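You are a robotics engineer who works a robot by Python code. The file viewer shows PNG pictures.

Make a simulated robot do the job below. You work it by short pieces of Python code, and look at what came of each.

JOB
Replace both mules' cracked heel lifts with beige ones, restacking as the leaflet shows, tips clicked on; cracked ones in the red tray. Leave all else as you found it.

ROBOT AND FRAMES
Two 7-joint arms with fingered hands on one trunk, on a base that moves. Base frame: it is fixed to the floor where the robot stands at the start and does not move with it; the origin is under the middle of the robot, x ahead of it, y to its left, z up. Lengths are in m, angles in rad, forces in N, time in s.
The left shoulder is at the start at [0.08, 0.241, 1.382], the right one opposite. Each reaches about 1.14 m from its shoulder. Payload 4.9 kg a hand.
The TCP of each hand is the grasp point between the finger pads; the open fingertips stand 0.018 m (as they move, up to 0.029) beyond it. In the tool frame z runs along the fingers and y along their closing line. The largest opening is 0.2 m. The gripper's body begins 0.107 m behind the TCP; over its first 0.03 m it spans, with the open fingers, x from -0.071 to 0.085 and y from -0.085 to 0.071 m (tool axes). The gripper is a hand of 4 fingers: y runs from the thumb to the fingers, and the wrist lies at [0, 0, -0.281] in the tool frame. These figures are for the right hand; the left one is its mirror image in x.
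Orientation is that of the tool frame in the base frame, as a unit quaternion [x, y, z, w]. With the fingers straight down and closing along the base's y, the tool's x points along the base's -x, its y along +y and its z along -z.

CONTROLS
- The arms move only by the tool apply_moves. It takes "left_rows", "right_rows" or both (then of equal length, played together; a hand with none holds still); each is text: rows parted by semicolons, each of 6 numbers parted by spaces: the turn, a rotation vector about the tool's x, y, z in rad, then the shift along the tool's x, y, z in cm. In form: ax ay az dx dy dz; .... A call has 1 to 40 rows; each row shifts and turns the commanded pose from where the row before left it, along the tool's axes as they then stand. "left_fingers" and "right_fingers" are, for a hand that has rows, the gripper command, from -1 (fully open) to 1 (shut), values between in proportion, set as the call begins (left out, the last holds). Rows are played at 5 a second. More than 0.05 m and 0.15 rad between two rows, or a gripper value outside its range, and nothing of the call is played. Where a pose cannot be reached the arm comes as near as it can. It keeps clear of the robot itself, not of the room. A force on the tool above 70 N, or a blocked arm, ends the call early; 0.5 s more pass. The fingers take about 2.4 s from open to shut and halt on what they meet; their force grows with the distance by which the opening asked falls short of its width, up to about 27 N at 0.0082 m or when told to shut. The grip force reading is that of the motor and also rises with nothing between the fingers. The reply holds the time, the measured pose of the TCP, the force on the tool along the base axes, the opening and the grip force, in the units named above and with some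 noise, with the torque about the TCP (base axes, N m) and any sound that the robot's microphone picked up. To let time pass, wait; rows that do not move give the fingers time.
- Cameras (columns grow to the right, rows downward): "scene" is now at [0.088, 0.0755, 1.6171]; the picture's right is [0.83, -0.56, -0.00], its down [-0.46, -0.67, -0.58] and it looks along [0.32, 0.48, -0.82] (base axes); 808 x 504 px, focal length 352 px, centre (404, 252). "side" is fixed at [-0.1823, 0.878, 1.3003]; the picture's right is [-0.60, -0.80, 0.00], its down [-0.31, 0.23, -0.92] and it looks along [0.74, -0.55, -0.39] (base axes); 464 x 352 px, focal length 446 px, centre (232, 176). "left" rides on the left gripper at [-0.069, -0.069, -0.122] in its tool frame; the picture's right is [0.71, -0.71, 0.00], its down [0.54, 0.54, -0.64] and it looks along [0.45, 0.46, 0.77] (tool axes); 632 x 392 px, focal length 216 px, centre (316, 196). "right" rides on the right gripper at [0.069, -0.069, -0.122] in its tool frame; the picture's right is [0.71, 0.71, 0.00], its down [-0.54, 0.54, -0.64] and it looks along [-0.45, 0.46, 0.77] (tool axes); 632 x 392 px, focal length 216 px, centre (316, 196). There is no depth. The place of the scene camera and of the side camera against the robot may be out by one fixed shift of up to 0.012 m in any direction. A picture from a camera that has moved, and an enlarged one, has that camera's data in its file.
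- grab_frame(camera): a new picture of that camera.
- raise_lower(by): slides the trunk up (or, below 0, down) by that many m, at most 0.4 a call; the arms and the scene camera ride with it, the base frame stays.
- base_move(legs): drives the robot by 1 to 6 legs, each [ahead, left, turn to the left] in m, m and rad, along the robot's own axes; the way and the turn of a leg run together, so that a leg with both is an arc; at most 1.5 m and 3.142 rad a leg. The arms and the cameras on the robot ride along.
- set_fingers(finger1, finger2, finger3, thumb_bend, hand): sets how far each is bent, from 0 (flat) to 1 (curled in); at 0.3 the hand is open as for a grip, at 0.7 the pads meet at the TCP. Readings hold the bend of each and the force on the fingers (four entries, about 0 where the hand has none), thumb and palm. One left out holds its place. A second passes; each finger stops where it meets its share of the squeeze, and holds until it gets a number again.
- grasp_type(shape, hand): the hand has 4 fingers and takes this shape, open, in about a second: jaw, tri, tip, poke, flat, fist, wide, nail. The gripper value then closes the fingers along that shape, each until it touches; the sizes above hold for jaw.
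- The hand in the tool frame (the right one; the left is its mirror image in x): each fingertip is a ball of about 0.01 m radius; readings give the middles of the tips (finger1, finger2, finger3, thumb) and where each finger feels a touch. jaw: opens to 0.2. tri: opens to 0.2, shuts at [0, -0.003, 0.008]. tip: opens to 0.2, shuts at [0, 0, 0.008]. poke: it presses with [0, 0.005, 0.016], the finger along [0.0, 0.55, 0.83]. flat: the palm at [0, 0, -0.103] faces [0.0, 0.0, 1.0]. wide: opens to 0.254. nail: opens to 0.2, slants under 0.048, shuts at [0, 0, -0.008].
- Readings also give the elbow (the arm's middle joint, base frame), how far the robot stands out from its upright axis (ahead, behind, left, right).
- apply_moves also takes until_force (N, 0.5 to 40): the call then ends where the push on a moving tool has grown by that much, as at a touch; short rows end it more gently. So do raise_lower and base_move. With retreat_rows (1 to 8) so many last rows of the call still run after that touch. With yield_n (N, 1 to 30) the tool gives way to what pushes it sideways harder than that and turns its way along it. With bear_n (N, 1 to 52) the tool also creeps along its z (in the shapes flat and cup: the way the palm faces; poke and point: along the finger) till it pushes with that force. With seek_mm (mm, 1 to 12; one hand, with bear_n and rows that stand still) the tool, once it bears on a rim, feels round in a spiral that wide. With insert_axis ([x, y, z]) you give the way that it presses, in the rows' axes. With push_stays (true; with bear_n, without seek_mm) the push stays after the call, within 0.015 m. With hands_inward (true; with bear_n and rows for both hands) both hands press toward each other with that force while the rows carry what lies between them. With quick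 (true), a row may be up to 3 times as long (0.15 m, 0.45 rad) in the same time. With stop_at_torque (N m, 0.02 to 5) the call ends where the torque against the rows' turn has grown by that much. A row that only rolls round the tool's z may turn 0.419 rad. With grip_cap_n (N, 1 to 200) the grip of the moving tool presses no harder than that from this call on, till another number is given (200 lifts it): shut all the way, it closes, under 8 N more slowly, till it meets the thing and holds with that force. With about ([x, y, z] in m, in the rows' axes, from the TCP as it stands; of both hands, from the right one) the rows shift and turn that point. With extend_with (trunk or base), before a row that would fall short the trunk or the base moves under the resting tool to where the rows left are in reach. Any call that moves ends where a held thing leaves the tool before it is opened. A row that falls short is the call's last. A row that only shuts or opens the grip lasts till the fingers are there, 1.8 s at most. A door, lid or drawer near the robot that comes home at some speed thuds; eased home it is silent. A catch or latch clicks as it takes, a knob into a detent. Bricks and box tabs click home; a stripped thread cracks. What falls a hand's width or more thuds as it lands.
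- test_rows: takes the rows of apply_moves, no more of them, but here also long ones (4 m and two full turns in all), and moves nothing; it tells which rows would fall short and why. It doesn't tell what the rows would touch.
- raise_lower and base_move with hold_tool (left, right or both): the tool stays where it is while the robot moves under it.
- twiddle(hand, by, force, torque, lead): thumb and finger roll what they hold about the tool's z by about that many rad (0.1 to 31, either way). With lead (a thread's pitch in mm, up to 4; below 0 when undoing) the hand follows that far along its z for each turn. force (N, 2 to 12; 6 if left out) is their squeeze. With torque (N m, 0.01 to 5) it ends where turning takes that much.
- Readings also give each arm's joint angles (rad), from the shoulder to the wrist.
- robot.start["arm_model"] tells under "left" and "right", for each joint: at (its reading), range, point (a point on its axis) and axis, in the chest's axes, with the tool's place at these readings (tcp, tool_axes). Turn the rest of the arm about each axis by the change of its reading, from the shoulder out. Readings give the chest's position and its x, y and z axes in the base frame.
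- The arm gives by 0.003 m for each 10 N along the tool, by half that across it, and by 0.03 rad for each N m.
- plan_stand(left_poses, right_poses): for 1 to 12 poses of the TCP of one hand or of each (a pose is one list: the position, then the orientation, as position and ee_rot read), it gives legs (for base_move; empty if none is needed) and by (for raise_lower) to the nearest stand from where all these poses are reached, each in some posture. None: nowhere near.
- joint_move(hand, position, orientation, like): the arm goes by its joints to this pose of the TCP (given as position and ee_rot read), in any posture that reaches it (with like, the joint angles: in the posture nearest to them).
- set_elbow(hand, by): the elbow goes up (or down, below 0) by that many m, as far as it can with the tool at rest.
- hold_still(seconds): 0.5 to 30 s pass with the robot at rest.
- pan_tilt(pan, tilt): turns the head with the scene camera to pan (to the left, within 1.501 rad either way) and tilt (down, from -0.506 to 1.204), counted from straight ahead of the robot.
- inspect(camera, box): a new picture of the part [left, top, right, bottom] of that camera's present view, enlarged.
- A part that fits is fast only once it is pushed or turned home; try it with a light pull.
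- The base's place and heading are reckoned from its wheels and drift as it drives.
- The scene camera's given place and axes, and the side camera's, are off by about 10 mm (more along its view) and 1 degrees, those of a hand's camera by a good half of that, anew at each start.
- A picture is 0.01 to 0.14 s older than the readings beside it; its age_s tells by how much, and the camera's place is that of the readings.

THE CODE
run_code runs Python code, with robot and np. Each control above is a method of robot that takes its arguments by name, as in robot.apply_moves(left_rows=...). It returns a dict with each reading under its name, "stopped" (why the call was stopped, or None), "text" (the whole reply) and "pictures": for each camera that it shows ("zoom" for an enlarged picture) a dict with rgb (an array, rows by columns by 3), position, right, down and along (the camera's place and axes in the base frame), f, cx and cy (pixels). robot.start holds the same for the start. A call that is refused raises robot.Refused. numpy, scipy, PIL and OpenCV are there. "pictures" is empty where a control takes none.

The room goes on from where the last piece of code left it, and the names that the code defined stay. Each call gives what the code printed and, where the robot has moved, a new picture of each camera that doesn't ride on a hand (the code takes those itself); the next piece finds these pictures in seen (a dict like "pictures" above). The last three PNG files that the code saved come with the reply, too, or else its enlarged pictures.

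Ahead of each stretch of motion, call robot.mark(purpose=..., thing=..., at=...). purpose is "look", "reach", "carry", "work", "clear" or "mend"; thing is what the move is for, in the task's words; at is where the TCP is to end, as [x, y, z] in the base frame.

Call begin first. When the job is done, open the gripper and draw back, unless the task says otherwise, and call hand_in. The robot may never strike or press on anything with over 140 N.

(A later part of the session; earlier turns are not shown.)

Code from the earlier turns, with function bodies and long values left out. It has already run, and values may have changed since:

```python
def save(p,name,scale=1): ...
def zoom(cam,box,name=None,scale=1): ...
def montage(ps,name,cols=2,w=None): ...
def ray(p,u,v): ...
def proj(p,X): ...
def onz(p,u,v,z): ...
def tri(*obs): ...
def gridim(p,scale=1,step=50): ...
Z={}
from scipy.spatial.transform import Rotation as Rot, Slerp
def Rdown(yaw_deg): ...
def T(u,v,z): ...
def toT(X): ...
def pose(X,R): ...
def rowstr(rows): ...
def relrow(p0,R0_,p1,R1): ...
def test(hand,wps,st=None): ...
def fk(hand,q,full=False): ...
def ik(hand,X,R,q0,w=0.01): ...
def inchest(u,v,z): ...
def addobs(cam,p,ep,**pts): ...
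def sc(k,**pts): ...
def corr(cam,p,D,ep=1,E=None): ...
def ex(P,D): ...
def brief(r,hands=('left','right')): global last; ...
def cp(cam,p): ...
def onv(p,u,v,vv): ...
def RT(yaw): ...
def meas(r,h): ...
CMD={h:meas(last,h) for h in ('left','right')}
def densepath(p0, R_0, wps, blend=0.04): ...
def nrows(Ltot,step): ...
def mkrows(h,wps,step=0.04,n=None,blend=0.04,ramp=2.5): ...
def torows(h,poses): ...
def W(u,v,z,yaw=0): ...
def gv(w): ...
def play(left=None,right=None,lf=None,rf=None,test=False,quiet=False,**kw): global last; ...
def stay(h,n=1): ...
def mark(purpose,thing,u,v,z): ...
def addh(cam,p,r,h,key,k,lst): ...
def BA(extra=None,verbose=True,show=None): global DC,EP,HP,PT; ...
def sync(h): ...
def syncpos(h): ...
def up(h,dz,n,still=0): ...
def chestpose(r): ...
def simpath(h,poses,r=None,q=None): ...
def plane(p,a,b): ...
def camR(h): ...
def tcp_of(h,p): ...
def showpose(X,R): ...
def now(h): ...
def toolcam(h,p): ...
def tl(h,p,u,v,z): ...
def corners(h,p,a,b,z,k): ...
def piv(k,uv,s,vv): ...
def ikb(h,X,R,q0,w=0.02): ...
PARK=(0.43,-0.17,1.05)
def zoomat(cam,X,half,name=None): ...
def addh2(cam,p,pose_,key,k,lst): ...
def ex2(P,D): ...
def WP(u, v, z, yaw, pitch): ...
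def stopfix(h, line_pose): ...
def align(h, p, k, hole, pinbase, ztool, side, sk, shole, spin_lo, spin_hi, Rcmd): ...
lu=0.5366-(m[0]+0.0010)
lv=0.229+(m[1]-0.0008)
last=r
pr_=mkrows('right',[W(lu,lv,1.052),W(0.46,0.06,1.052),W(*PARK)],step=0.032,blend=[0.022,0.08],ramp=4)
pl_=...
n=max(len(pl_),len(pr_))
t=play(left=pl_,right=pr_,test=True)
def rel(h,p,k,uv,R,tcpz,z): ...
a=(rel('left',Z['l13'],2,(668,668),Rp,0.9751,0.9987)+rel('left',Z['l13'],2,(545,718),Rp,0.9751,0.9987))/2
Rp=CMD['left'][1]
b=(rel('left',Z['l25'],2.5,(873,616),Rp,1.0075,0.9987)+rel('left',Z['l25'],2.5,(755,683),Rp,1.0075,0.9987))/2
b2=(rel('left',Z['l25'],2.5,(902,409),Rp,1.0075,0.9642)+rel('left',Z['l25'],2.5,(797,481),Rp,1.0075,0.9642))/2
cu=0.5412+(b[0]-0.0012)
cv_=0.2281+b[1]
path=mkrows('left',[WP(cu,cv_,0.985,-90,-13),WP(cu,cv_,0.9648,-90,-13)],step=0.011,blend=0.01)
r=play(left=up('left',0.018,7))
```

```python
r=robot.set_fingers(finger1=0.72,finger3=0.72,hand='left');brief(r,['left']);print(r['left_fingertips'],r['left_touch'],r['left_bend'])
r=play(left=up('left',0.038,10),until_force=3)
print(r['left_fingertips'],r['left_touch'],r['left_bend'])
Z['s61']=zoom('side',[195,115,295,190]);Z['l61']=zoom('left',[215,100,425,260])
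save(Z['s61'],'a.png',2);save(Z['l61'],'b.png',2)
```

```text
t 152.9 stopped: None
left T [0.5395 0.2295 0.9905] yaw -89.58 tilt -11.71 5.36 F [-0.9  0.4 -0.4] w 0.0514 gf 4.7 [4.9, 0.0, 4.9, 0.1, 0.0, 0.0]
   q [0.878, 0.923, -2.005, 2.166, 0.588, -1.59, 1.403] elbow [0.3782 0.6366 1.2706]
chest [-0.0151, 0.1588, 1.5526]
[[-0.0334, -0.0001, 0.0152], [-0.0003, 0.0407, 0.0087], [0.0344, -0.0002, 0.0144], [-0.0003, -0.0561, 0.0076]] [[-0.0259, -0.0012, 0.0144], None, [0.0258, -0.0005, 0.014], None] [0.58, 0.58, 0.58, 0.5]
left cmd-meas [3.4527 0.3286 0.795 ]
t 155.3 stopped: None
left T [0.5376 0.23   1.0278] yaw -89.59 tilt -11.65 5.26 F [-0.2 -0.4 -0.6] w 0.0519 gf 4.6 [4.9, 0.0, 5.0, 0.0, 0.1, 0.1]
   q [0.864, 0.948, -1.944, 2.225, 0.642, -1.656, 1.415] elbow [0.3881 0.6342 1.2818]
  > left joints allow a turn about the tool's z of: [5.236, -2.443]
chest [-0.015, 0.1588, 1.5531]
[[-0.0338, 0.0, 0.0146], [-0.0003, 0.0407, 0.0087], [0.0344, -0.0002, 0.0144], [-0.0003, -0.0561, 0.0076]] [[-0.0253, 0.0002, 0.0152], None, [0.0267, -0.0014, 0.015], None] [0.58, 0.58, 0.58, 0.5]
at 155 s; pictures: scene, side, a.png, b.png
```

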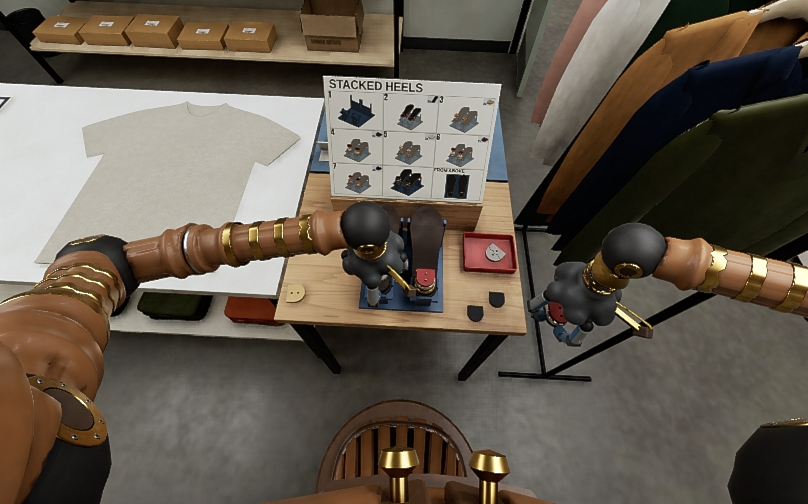

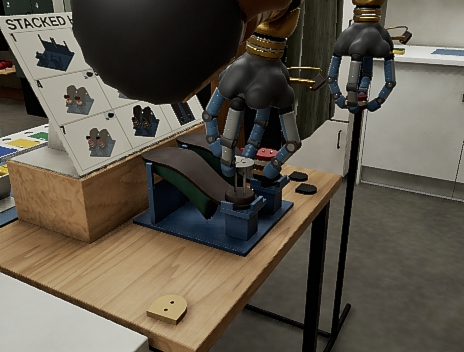

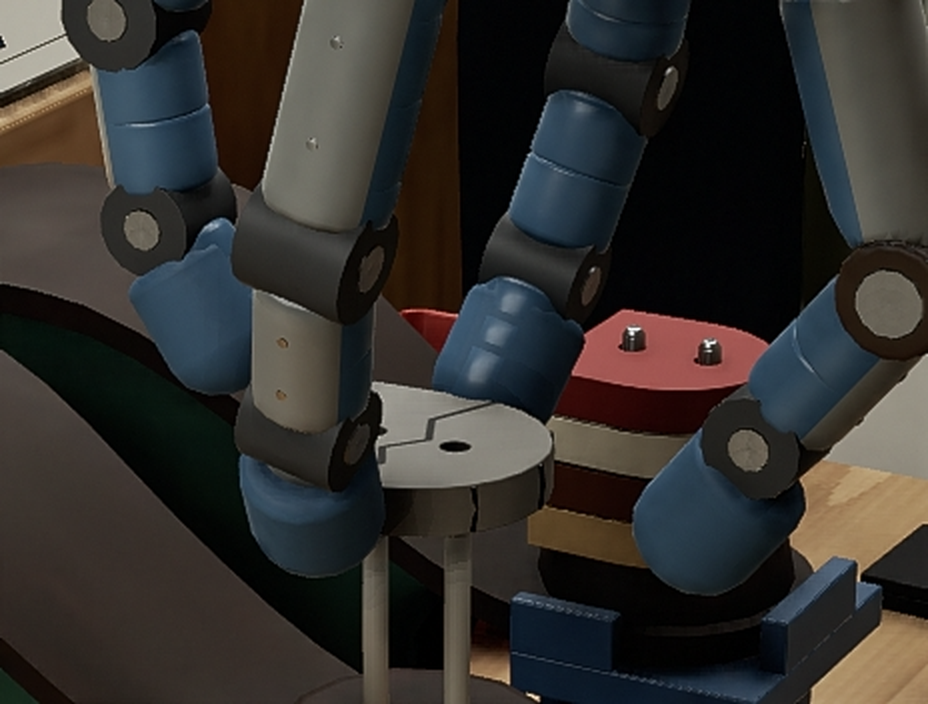

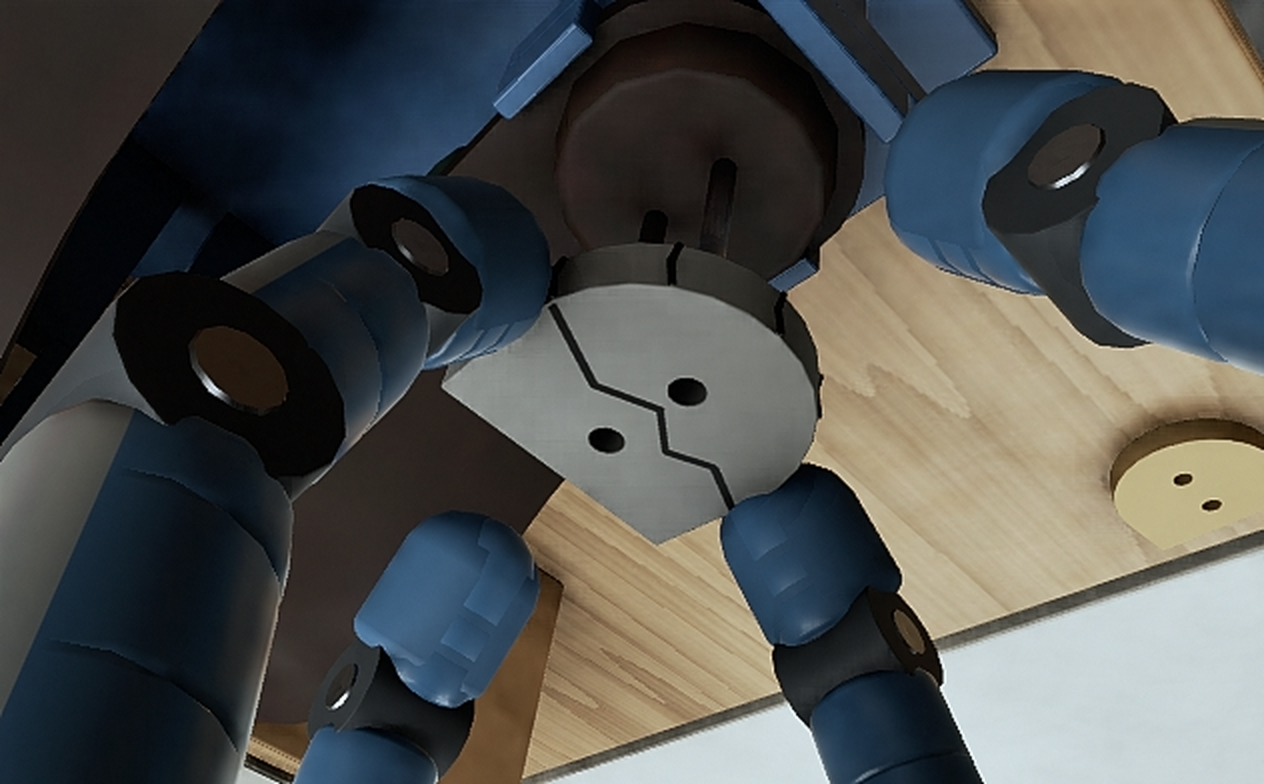

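```python
p=zoom('scene',[450,220,530,285]);Z['tray2']=p;gridim(p,1,50).save('a.png') if False else save(p,'a.png',1.5)
print(p['rgb'].shape)
wps=[WP(0.541,0.228,1.048,-90,-13),WP(0.60,0.06,1.048,-65,-8),WP(0.686,-0.05,1.00,-45,-3),WP(0.686,-0.05,0.925,-45,0)]
rows=mkrows('left',wps,step=0.03)
print(len(rows),play(left=rows,test=True))
```

```text
(504, 808, 3)
19 every row is in reach
left fingertips at the last pose, as now bent (base frame): [[0.673, 0.225, 0.918], [0.656, 0.275, 0.925], [0.61, 0.249, 0.918], [0.622, 0.184, 0.925]]
at 155 s; pictures: scene, side, a.png
```

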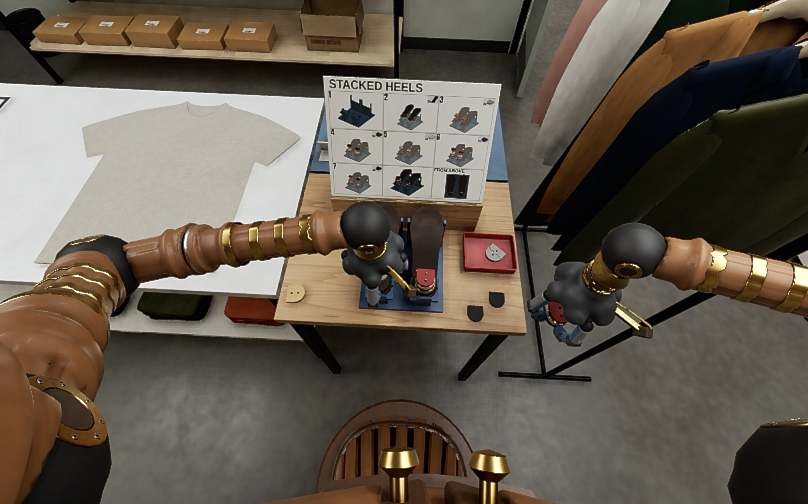

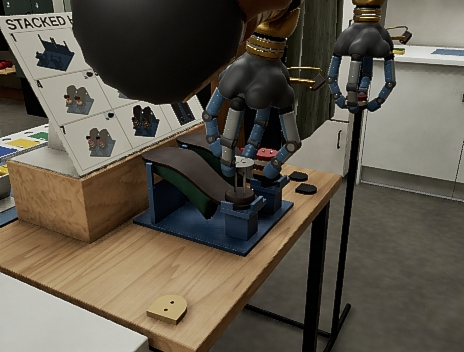

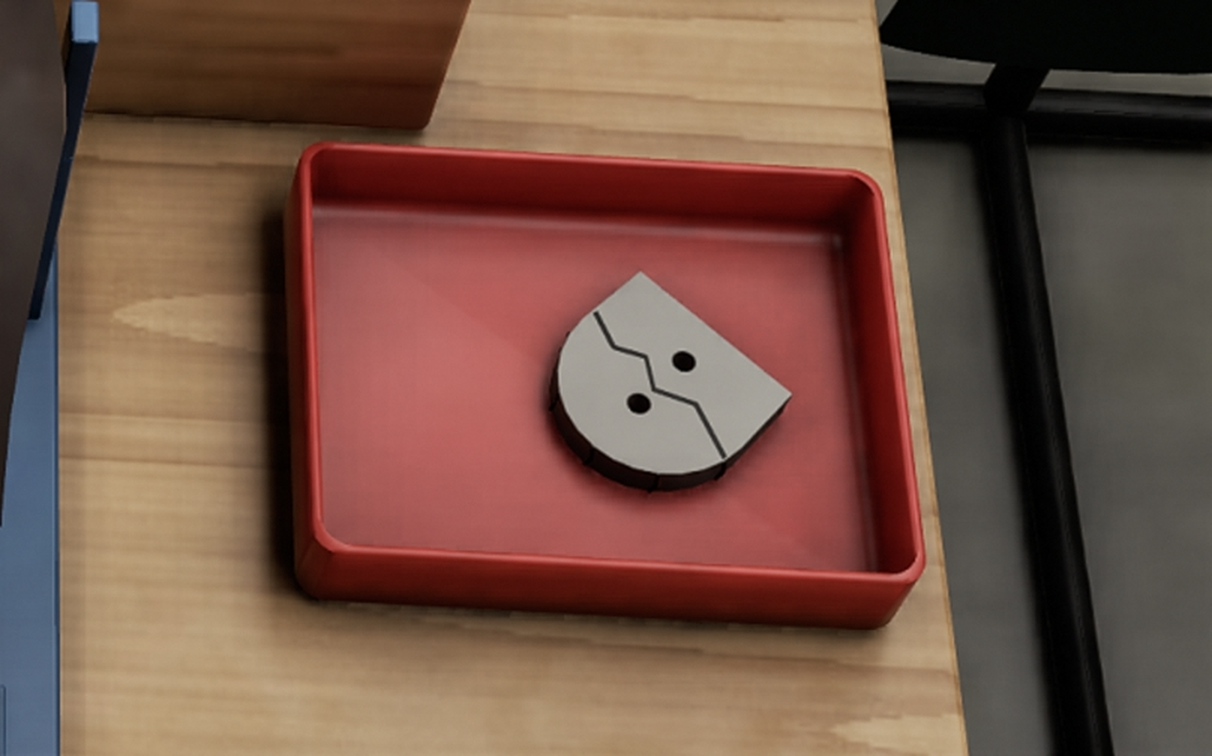

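```python
q=cp('scene',Z['tray2'])
for nm,pt,z in [('cornerA',(641,272),0.872),('cornerB',(791,394),0.872),('left',(558,370),0.872),('ll',(590,448),0.872),('bottom',(657,475),0.872),('ul',(596,310),0.872),
   ('rimTL',(314,156),0.884),('rimTR',(872,182),0.884),('rimBL',(325,538),0.884),('rimBR',(912,570),0.884),('floorTL',(316,215),0.862),('block',(425,128),0.859)]:
    print(nm,toT(onz(q,pt[0]/1.5,pt[1]/1.5,z)).round(4))
for yaw,c in [(-45,(0.684,-0.047)),(-55,(0.684,-0.047)),(-60,(0.684,-0.047))]:
    p,R=WP(c[0],c[1],0.885,yaw,-5)
    print(yaw,[toT(p+R.apply(t)).round(3) for t in last['left_fingertips']])
```

```text
cornerA [ 0.7239 -0.0973  0.872 ]
cornerB [ 0.6898 -0.1328  0.872 ]
left [ 0.6933 -0.0739  0.872 ]
ll [ 0.6711 -0.0805  0.872 ]
bottom [ 0.6643 -0.0968  0.872 ]
ul [ 0.7117 -0.0849  0.872 ]
rimTL [ 0.7467 -0.0117  0.884 ]
rimTR [ 0.7473 -0.1559  0.884 ]
rimBL [ 0.6353 -0.0105  0.884 ]
rimBR [ 0.6348 -0.154   0.884 ]
floorTL [ 0.7426 -0.0158  0.862 ]
block [ 0.7737 -0.0465  0.859 ]
-45 [array([ 0.708, -0.071,  0.881]), array([ 0.713, -0.018,  0.887]), array([ 0.66 , -0.023,  0.876]), array([ 0.645, -0.087,  0.882])]
-55 [array([ 0.704, -0.075,  0.88 ]), array([ 0.717, -0.024,  0.887]), array([ 0.665, -0.019,  0.877]), array([ 0.638, -0.079,  0.881])]
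-60 [array([ 0.701, -0.076,  0.88 ]), array([ 0.719, -0.027,  0.887]), array([ 0.667, -0.017,  0.877]), array([ 0.636, -0.075,  0.881])]
at 155 s; pictures: none, as the robot has not moved
```

```python
p=zoom('scene',[300,60,540,250]);Z['leaf2']=p;save(p,'a.png',1.5)
p2=zoom('side',[0,0,260,250]);Z['leaf3']=p2;save(p2,'b.png',2)
print(p['rgb'].shape,p2['rgb'].shape)
```

```text
(504, 808, 3) (352, 464, 3)
at 155 s; pictures: a.png, b.png
```

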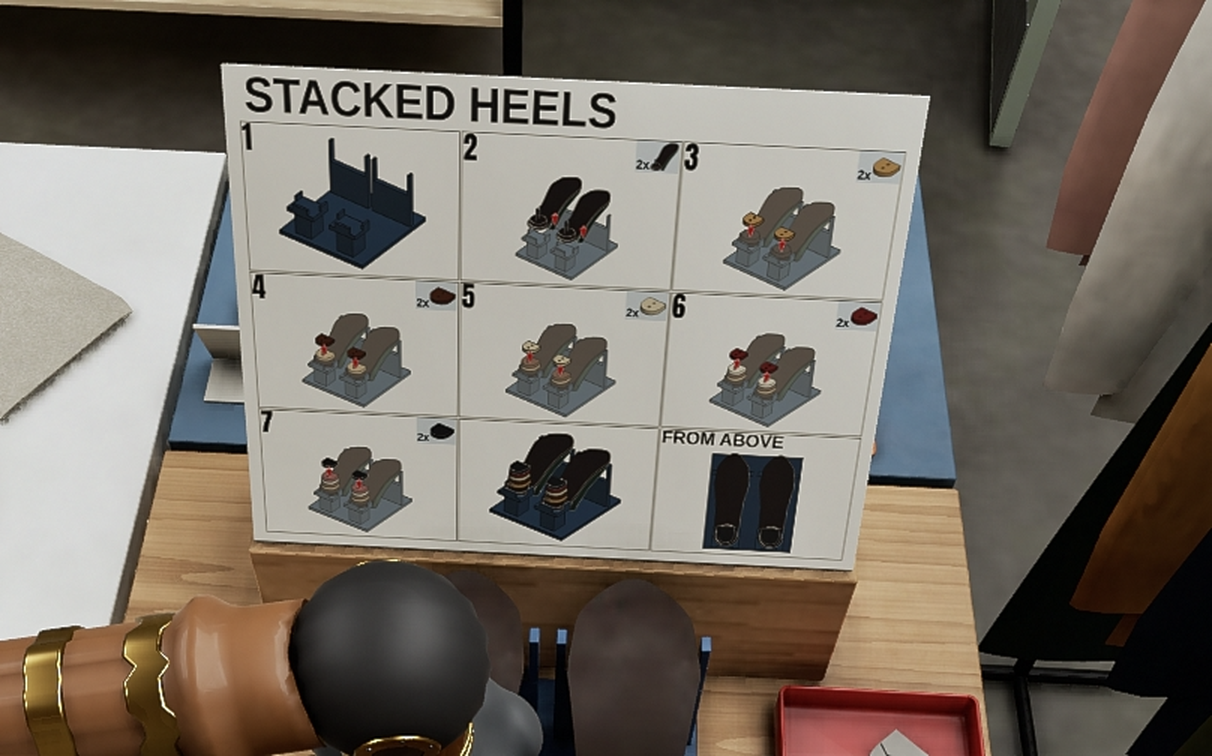

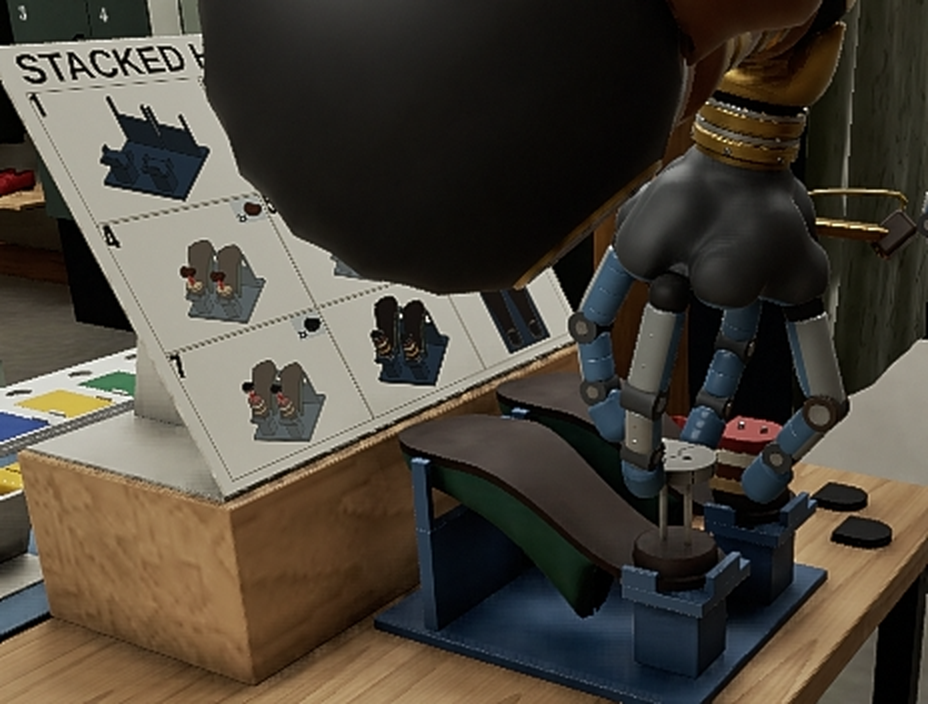

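```python
def WQ(u,v,z,yaw,a):
    R=RT(yaw)*Rot.from_rotvec([np.radians(a),0,0]);return (T(u,v,z),R)
print((WQ(0,0,0,-90,-13)[1]*CMD['left'][1].inv()).magnitude())
corners('left',Z['l61'],(686,391),(606,440),0.0095,2)
corners('left',Z['l61'],(444,385),(660,543),0.015,2)
wps=[WQ(0.548,0.215,1.058,-86,-13),WQ(0.655,-0.025,1.05,-22,-9),WQ(0.691,-0.047,0.985,-3,-7.5),WQ(0.691,-0.047,0.925,0,-7.5)]
rows=mkrows('left',wps,step=0.035)
print(len(rows),play(left=rows,test=True))
for X,E,q,e in simpath('left',rows)[::3]: print(X.round(3),E.round(3),q.round(2),np.round(e,4))
```

```text
0.0
mid [-3.32 -4.13  9.5 ] len 14.97 ang 98.15
mid [-2.8  15.98 15.  ] len 47.80 ang 0.04
21 every row is in reach
left fingertips at the last pose, as now bent (base frame): [[0.675, 0.258, 0.911], [0.628, 0.279, 0.923], [0.613, 0.23, 0.911], [0.668, 0.192, 0.91]]
[0.543 0.227 1.035] [0.39  0.631 1.282] [ 0.85  0.95 -1.92  2.21  0.65 -1.67  1.42] 0.0
[0.564 0.18  1.057] [0.42  0.568 1.265] [ 0.67  0.88 -1.74  2.12  0.67 -1.81  1.62] 0.0
[0.59  0.122 1.055] [0.443 0.493 1.253] [ 0.44  0.83 -1.57  1.95  0.67 -1.88  1.86] 0.0
[0.615 0.064 1.053] [0.462 0.422 1.257] [ 0.22  0.83 -1.4   1.74  0.68 -1.9   2.09] 0.0
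[0.641 0.006 1.051] [0.476 0.353 1.275] [ 0.01  0.87 -1.25  1.5   0.7  -1.88  2.31] 0.0
[ 0.67  -0.034  1.024] [0.477 0.299 1.289] [-0.15  0.9  -1.14  1.23  0.7  -1.79  2.5 ] 0.0
[ 0.691 -0.047  0.954] [0.466 0.258 1.291] [-0.27  0.9  -1.08  0.94  0.69 -1.62  2.61] 0.0
at 155 s; pictures: scene, side
```

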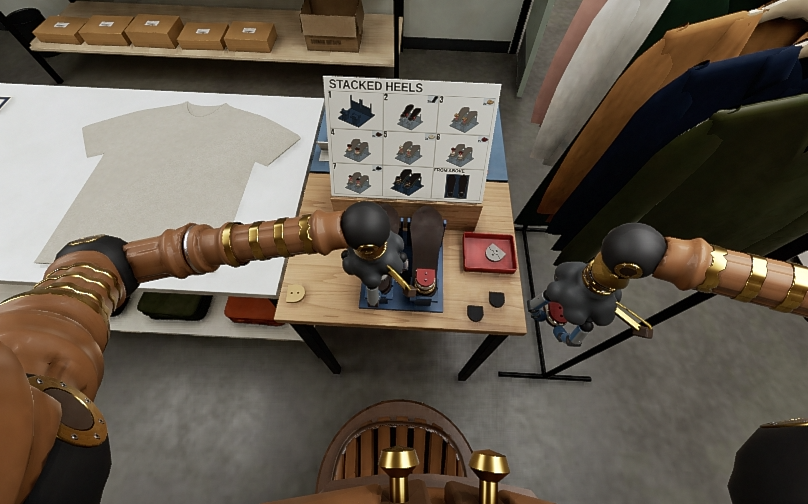

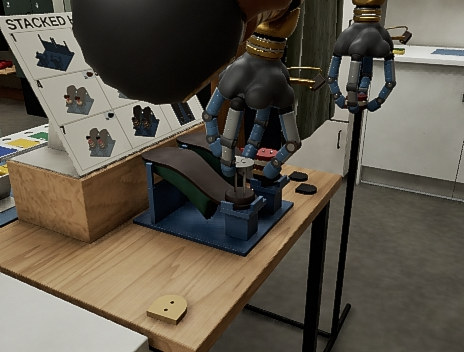

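```python
mark('carry',"left mule's cracked heel lift",0.690,-0.0425,0.90)
wps=[WQ(0.548,0.215,1.058,-86,-13),WQ(0.655,-0.025,1.05,-22,-9),WQ(0.690,-0.043,0.985,-3,-7.5),WQ(0.690,-0.043,0.922,0,-7.5)]
r=play(left=mkrows('left',wps,step=0.035))
print(r['left_fingertips'],r['left_touch'])
Z['l62']=zoom('left',[150,40,480,300]);save(Z['l62'],'a.png',2)
Z['c62']=zoom('scene',[440,190,540,290]);save(Z['c62'],'b.png',1.5)
```

```text
left cmd-meas [ 3.5466  2.0459 -0.9   ]
t 160.6 stopped: None
left T [ 0.6865 -0.045   0.9229] yaw -0.60 tilt 2.87 6.89 F [ 0.5 -0.2  0.3] w 0.052 gf 4.9 [4.9, 0.1, 4.7, 0.0, 0.0, 0.0]
   q [-0.244, 0.902, -1.183, 0.932, 0.756, -1.548, 2.665] elbow [0.469  0.2678 1.2858]
  > left joints allow a turn about the tool's z of: [5.76, -0.349]
chest [-0.0146, 0.1575, 1.5521]
[[-0.0338, 0.0, 0.0146], [-0.0003, 0.0407, 0.0087], [0.0344, -0.0002, 0.0144], [-0.0003, -0.0561, 0.0076]] [[-0.0262, 0.0001, 0.0148], None, [0.0261, -0.0002, 0.0143], None]
at 161 s; pictures: scene, side, a.png, b.png
```

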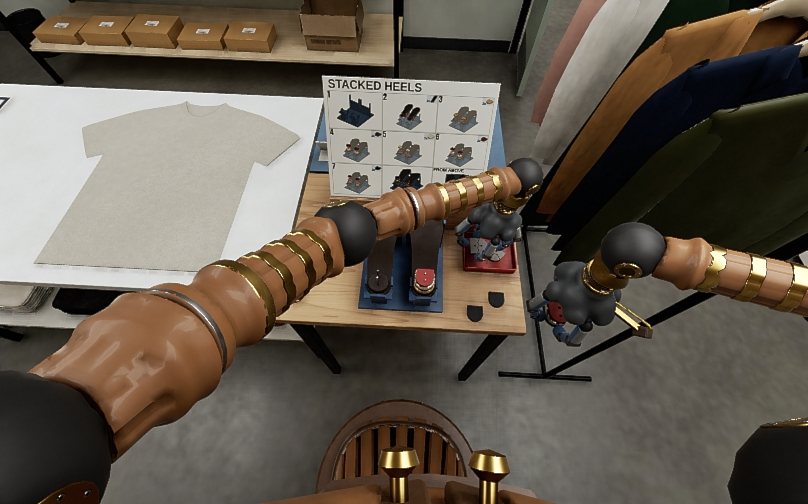

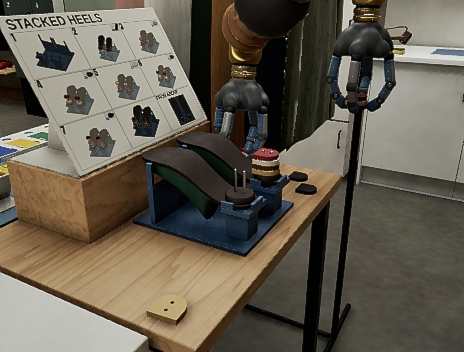

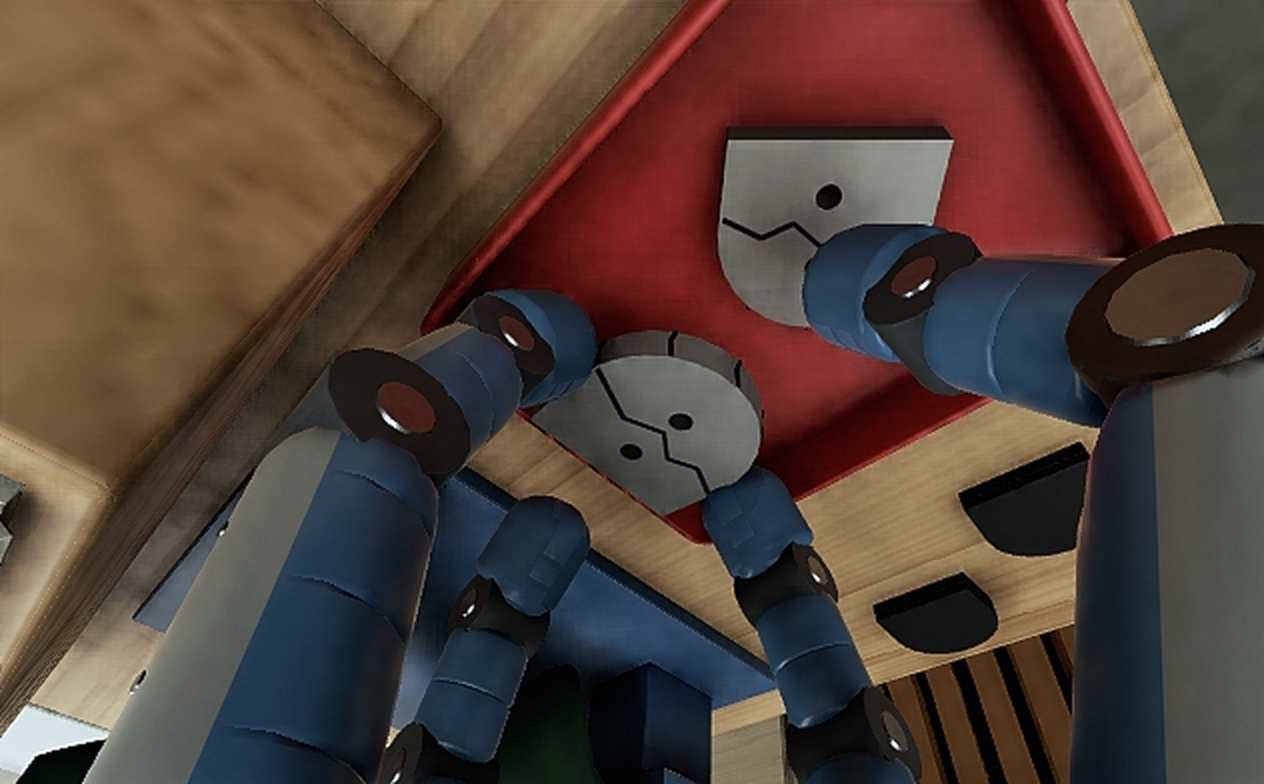

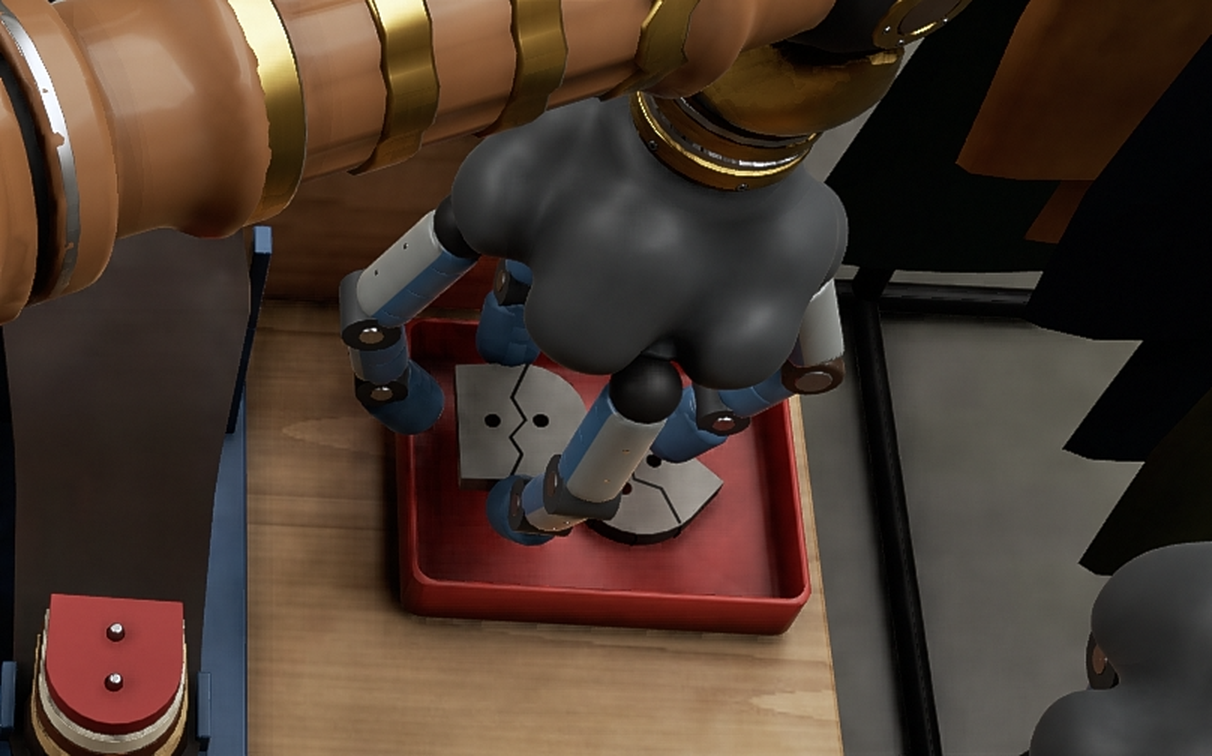

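```python
q=cp('left',Z['l62']);qs=cp('scene',Z['c62'])
for nm,a,b in [('hole round',(680,422),(541,421)),('hole flat',(631,452),(493,421)),('cornerFar',(533,416),(455,365)),('cornerNear',(665,514),(461,479)),('old corner B',(953,140),(723,483)),('old hole flat',(829,197),(654,462))]:
    X,res=tri((q,a[0]/2,a[1]/2),(qs,b[0]/1.5,b[1]/1.5));print(nm,toT(X).round(4),res)
for nm,a,z in [('old left',(735,296),0.872),('old left2',(765,318),0.872),('old left3',(718,240),0.872),('old cA',(727,140),0.872),('rim in corner near',(697,530),0.884),('rim far',(440,320),0.884),('rim mid',(600,471),0.884),('rimfar2',(560,185),0.884),('rimnear2',(880,446),0.884)]:
    print(nm,toT(onz(q,a[0]/2,a[1]/2,z)).round(4))
```

```text
hole round [ 0.689  -0.0546  0.9109] [0.0011, 0.0011]
hole flat [ 0.689  -0.0368  0.9089] [0.0012, 0.0012]
cornerFar [ 0.7138 -0.0244  0.9065] [0.002, 0.002]
cornerNear [ 0.6642 -0.0243  0.9066] [0.0015, 0.0015]
old corner B [ 0.6868 -0.1325  0.8758] [0.0012, 0.0012]
old hole flat [ 0.6948 -0.1064  0.8753] [0.0012, 0.0012]
old left [ 0.6881 -0.0737  0.872 ]
old left2 [ 0.6772 -0.0753  0.872 ]
old left3 [ 0.7032 -0.0808  0.872 ]
old cA [ 0.7198 -0.098   0.872 ]
rim in corner near [ 0.6328 -0.0097  0.884 ]
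rim far [ 0.7422 -0.0157  0.884 ]
rim mid [ 0.6749 -0.0056  0.884 ]
rimfar2 [ 0.742  -0.0673  0.884 ]
rimnear2 [ 0.6261 -0.077   0.884 ]
at 161 s; pictures: none, as the robot has not moved
```

```python
tgt=WQ(0.690,-0.038,0.8985,0,-7.5)
r=play(left=mkrows('left',[WQ(0.690,-0.038,0.912,0,-7.5),tgt],step=0.006,blend=0.005),until_force=2)
if r['stopped']: stopfix('left',tgt)
mark('clear',"left mule's cracked heel lift",0.690,-0.038,0.8985)
r=play(left=stay('left',4),lf=gv(0.060),grip_cap_n=8)
print(r['left_fingertips'],r['left_touch'],r['left_shape'])
Z['l63']=zoom('left',[150,40,480,300]);save(Z['l63'],'a.png',2)
Z['c63']=zoom('scene',[440,190,540,290]);save(Z['c63'],'b.png',1.5)
```

```text
left cmd-meas [0. 0. 0.]
t 163.0 stopped: stopped in row 7 (left hand): the force on the tool changed by as much as was asked; the commanded pose now lies on the row's line, as far along as the tool got
left T [ 0.6868 -0.0409  0.9013] yaw -0.61 tilt 3.01 6.98 F [ 0.6 -0.6 -0.1] w 0.0502 gf 4.4 [4.8, 0.0, 4.9, 0.1, 0.0, 0.0]
   q [-0.26, 0.887, -1.178, 0.88, 0.744, -1.506, 2.642] elbow [0.4582 0.2642 1.2841]
  > left joints allow a turn about the tool's z of: [5.76, -0.349]
  > stopped in row 7 (left hand): the force on the tool changed by as much as was asked; the commanded pose now lies on the row's line, as far along as the tool got
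chest [-0.0146, 0.1576, 1.5521]
left cmd-meas [3.3099 2.2051 0.9   ]
t 164.2 stopped: None
left T [ 0.6867 -0.0402  0.9004] yaw -0.61 tilt 3.01 6.98 F [-0.5  0.8 -0.4] w 0.0519 gf 0.1 [1.1, 0.1, 1.2, 0.0, 0.1, 0.0]
   q [-0.258, 0.885, -1.178, 0.88, 0.744, -1.504, 2.642] elbow [0.4582 0.2642 1.2841]
  > left joints allow a turn about the tool's z of: [5.76, -0.349]
chest [-0.0146, 0.1576, 1.5521]
[[-0.0343, -0.0005, 0.0161], [-0.0003, 0.0407, 0.0087], [0.0356, 0.0006, 0.016], [0.0002, -0.048, 0.0072]] [[-0.0256, -0.0004, 0.0164], None, [0.026, -0.0012, 0.015], None] jaw
at 165 s; pictures: scene, side, a.png, b.png
```

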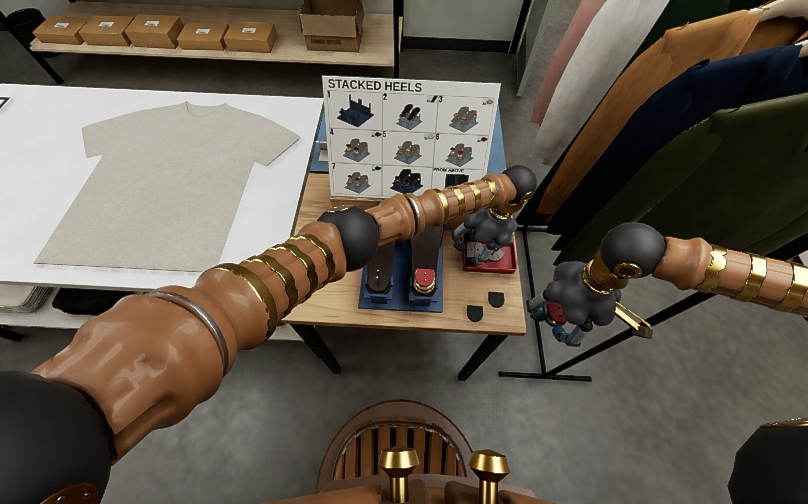

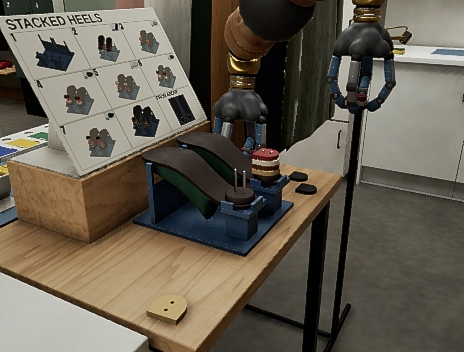

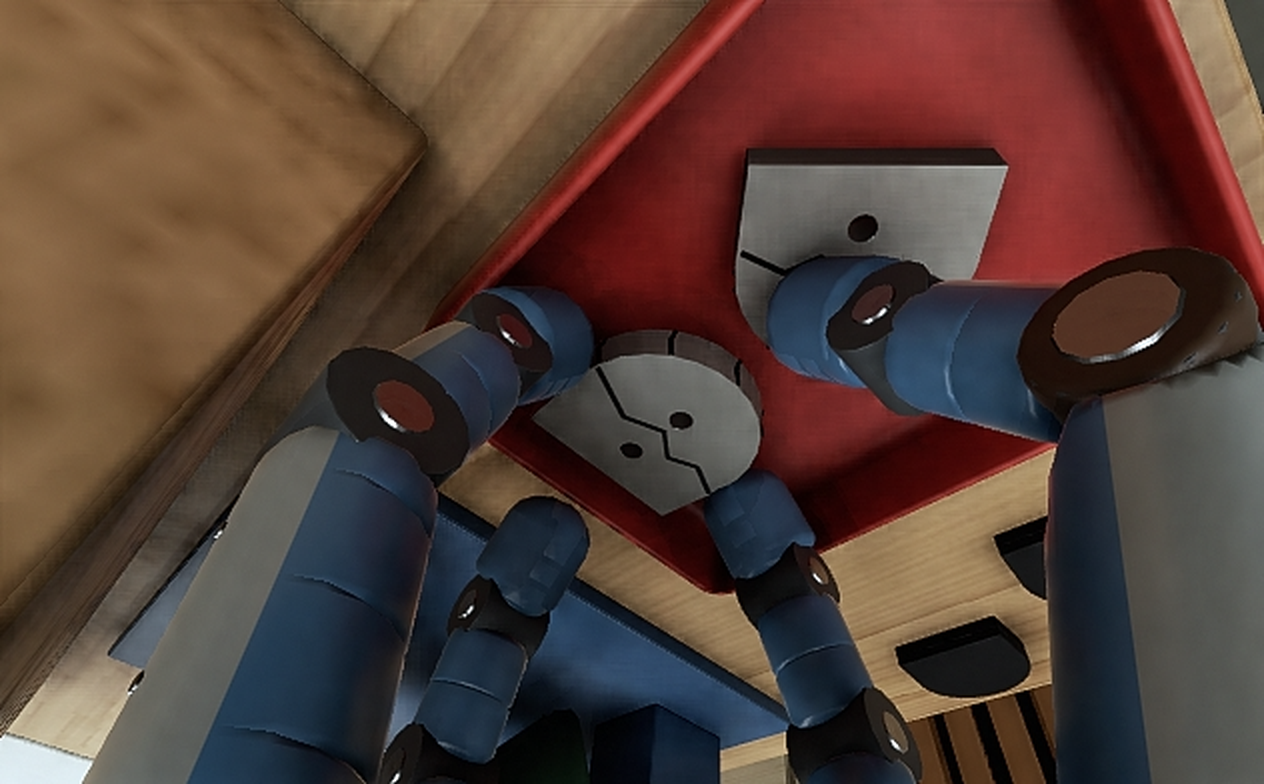

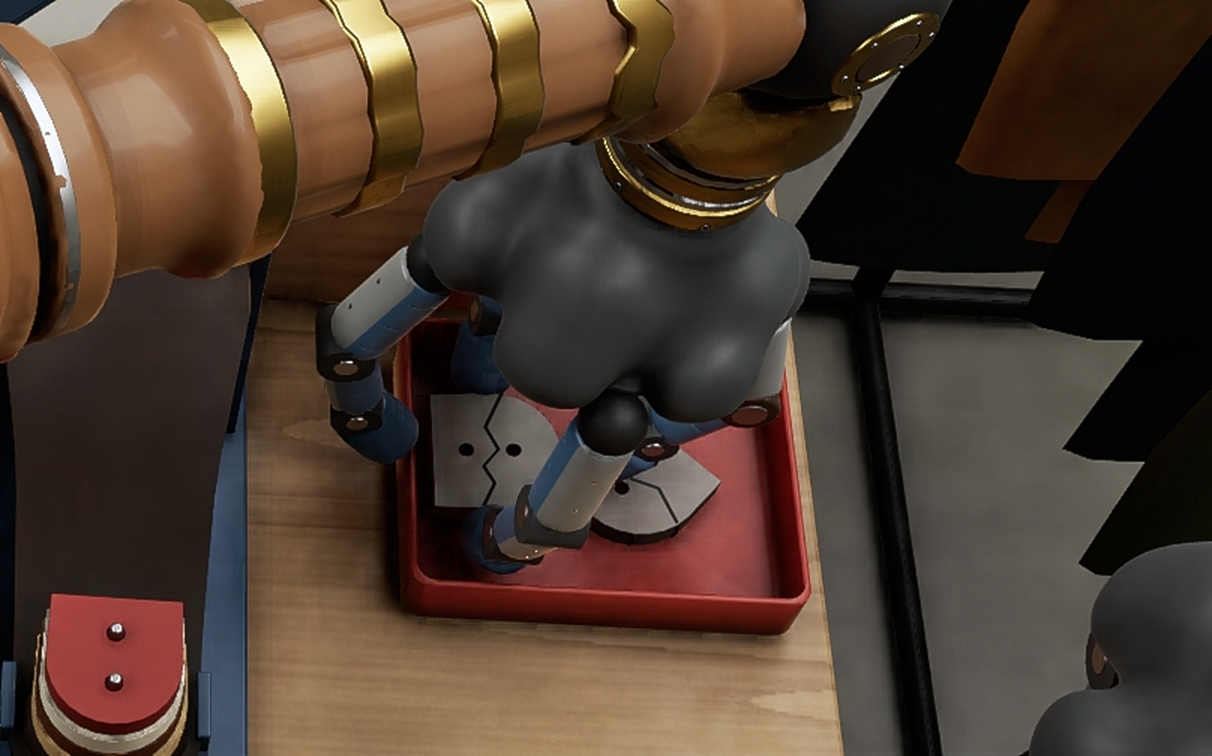

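```python
r=play(left=stay('left',3),lf=gv(0.064),grip_cap_n=8)
print(r['left_fingertips'],r['left_touch'],r['left_shape'])
Z['l64']=zoom('left',[150,40,480,300]);save(Z['l64'],'a.png',2)
Z['c64']=zoom('scene',[440,190,540,290]);save(Z['c64'],'b.png',1.5)
p=zoom('scene',[270,270,322,315]);Z['cB']=p;save(p,'c.png',1.5)
```

```text
left cmd-meas [3.3099 2.2051 0.9   ]
t 172.3 stopped: None
left T [ 0.6867 -0.0402  0.9004] yaw -0.61 tilt 3.01 6.98 F [-1.1 -0.  -0.7] w 0.0468 gf 0.1 [0.5, 0.0, 0.4, 0.0, 0.0, 0.0]
   q [-0.258, 0.885, -1.178, 0.88, 0.744, -1.504, 2.642] elbow [0.4582 0.2642 1.2841]
  > left joints allow a turn about the tool's z of: [5.76, -0.349]
chest [-0.0147, 0.1576, 1.5521]
[[-0.0344, 0.0005, 0.0147], [-0.0002, 0.0421, 0.0081], [0.0348, -0.0002, 0.0147], [0.0005, -0.0408, 0.0084]] [[-0.0264, 0.0002, 0.0157], None, [0.0259, -0.0006, 0.0152], None] jaw
at 174 s; pictures: scene, side, a.png, b.png, c.png
```

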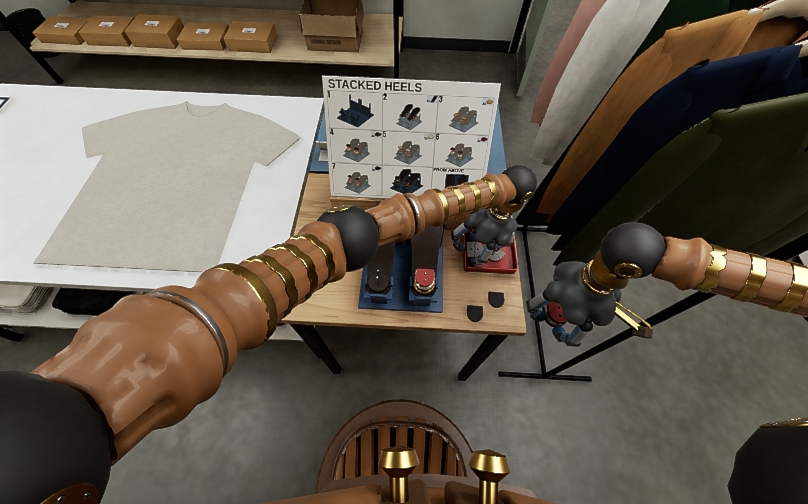

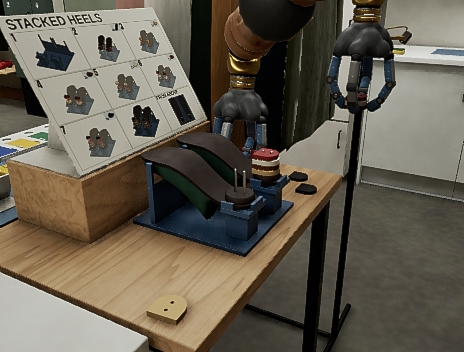

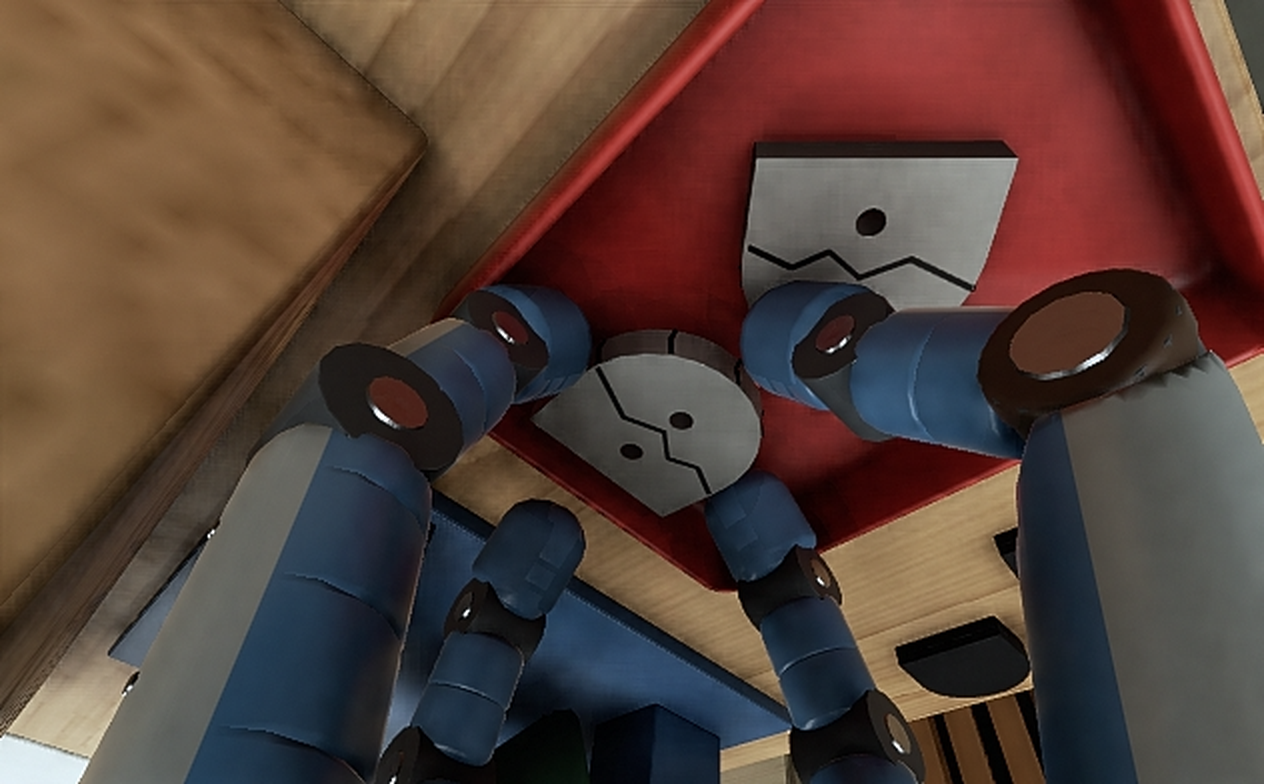

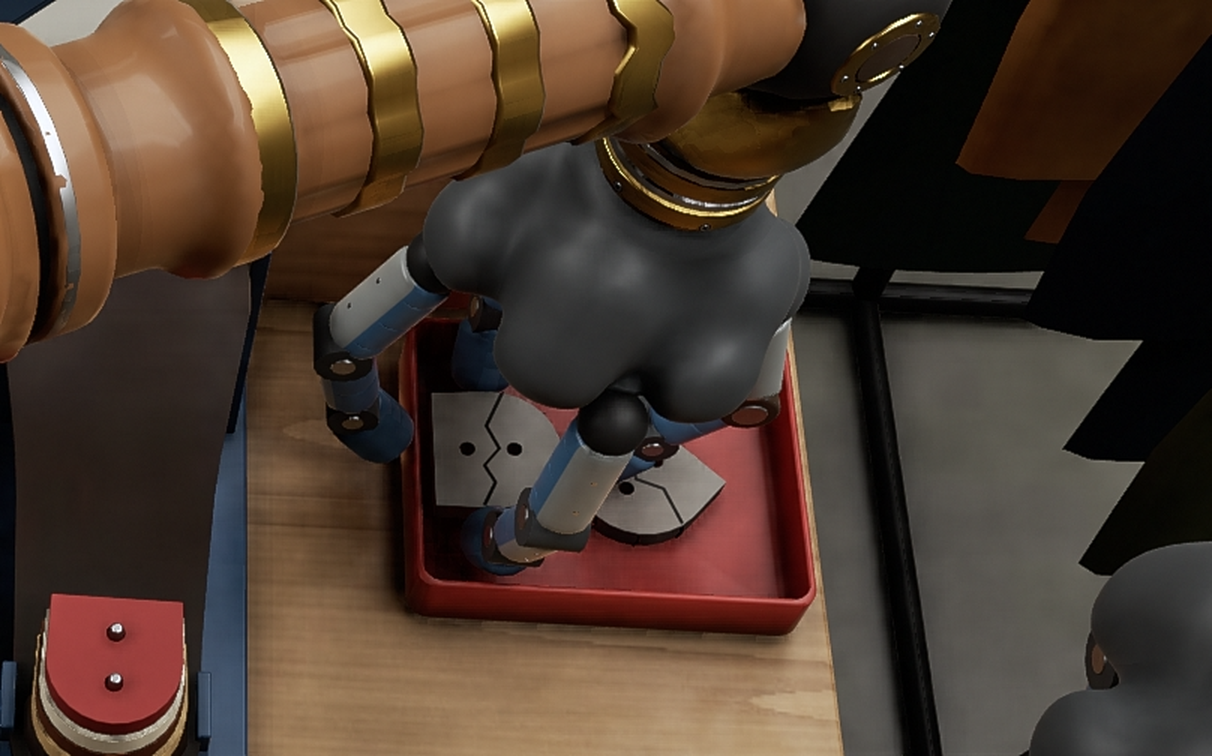

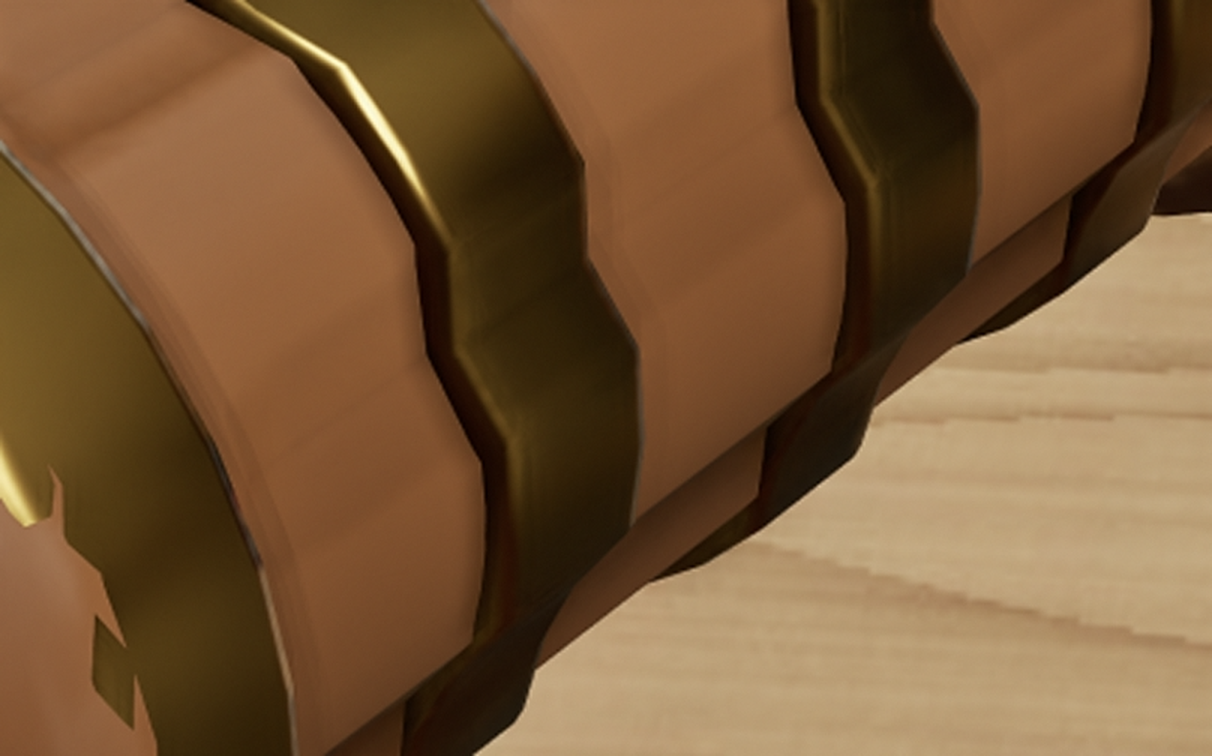

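```python
print(last['left_bend'])
r=robot.set_fingers(finger1=0.55,finger3=0.55,hand='left');brief(r,['left'])
print(r['left_fingertips'],r['left_touch'],r['left_shape'],r['left_bend'])
Z['l64']=zoom('left',[150,40,480,300]);save(Z['l64'],'a.png',2)
Z['c64']=zoom('scene',[440,190,540,290]);save(Z['c64'],'b.png',1.5)
```

```text
[0.58, 0.57, 0.58, 0.57]
t 176.6 stopped: None
left T [ 0.6846 -0.0392  0.8999] yaw -0.60 tilt 2.90 7.00 F [-6.6  0.6 -1. ] w 0.039 gf 4.2 [7.1, 0.0, 1.0, 0.0, 0.0, 0.0]
   q [-0.257, 0.881, -1.18, 0.887, 0.74, -1.504, 2.648] elbow [0.4611 0.2674 1.2794]
chest [-0.0146, 0.1569, 1.5529]
[[-0.0333, 0.0002, 0.0071], [-0.0002, 0.0421, 0.0081], [0.0487, 0.0005, 0.0089], [0.0005, -0.0408, 0.0084]] [[-0.0834, -0.0002, -0.0483], None, [0.0624, -0.0002, 0.0092], None] fingers [0.61, 0.57, 0.54, 0.57]
at 177 s; pictures: scene, side, a.png, b.png
```

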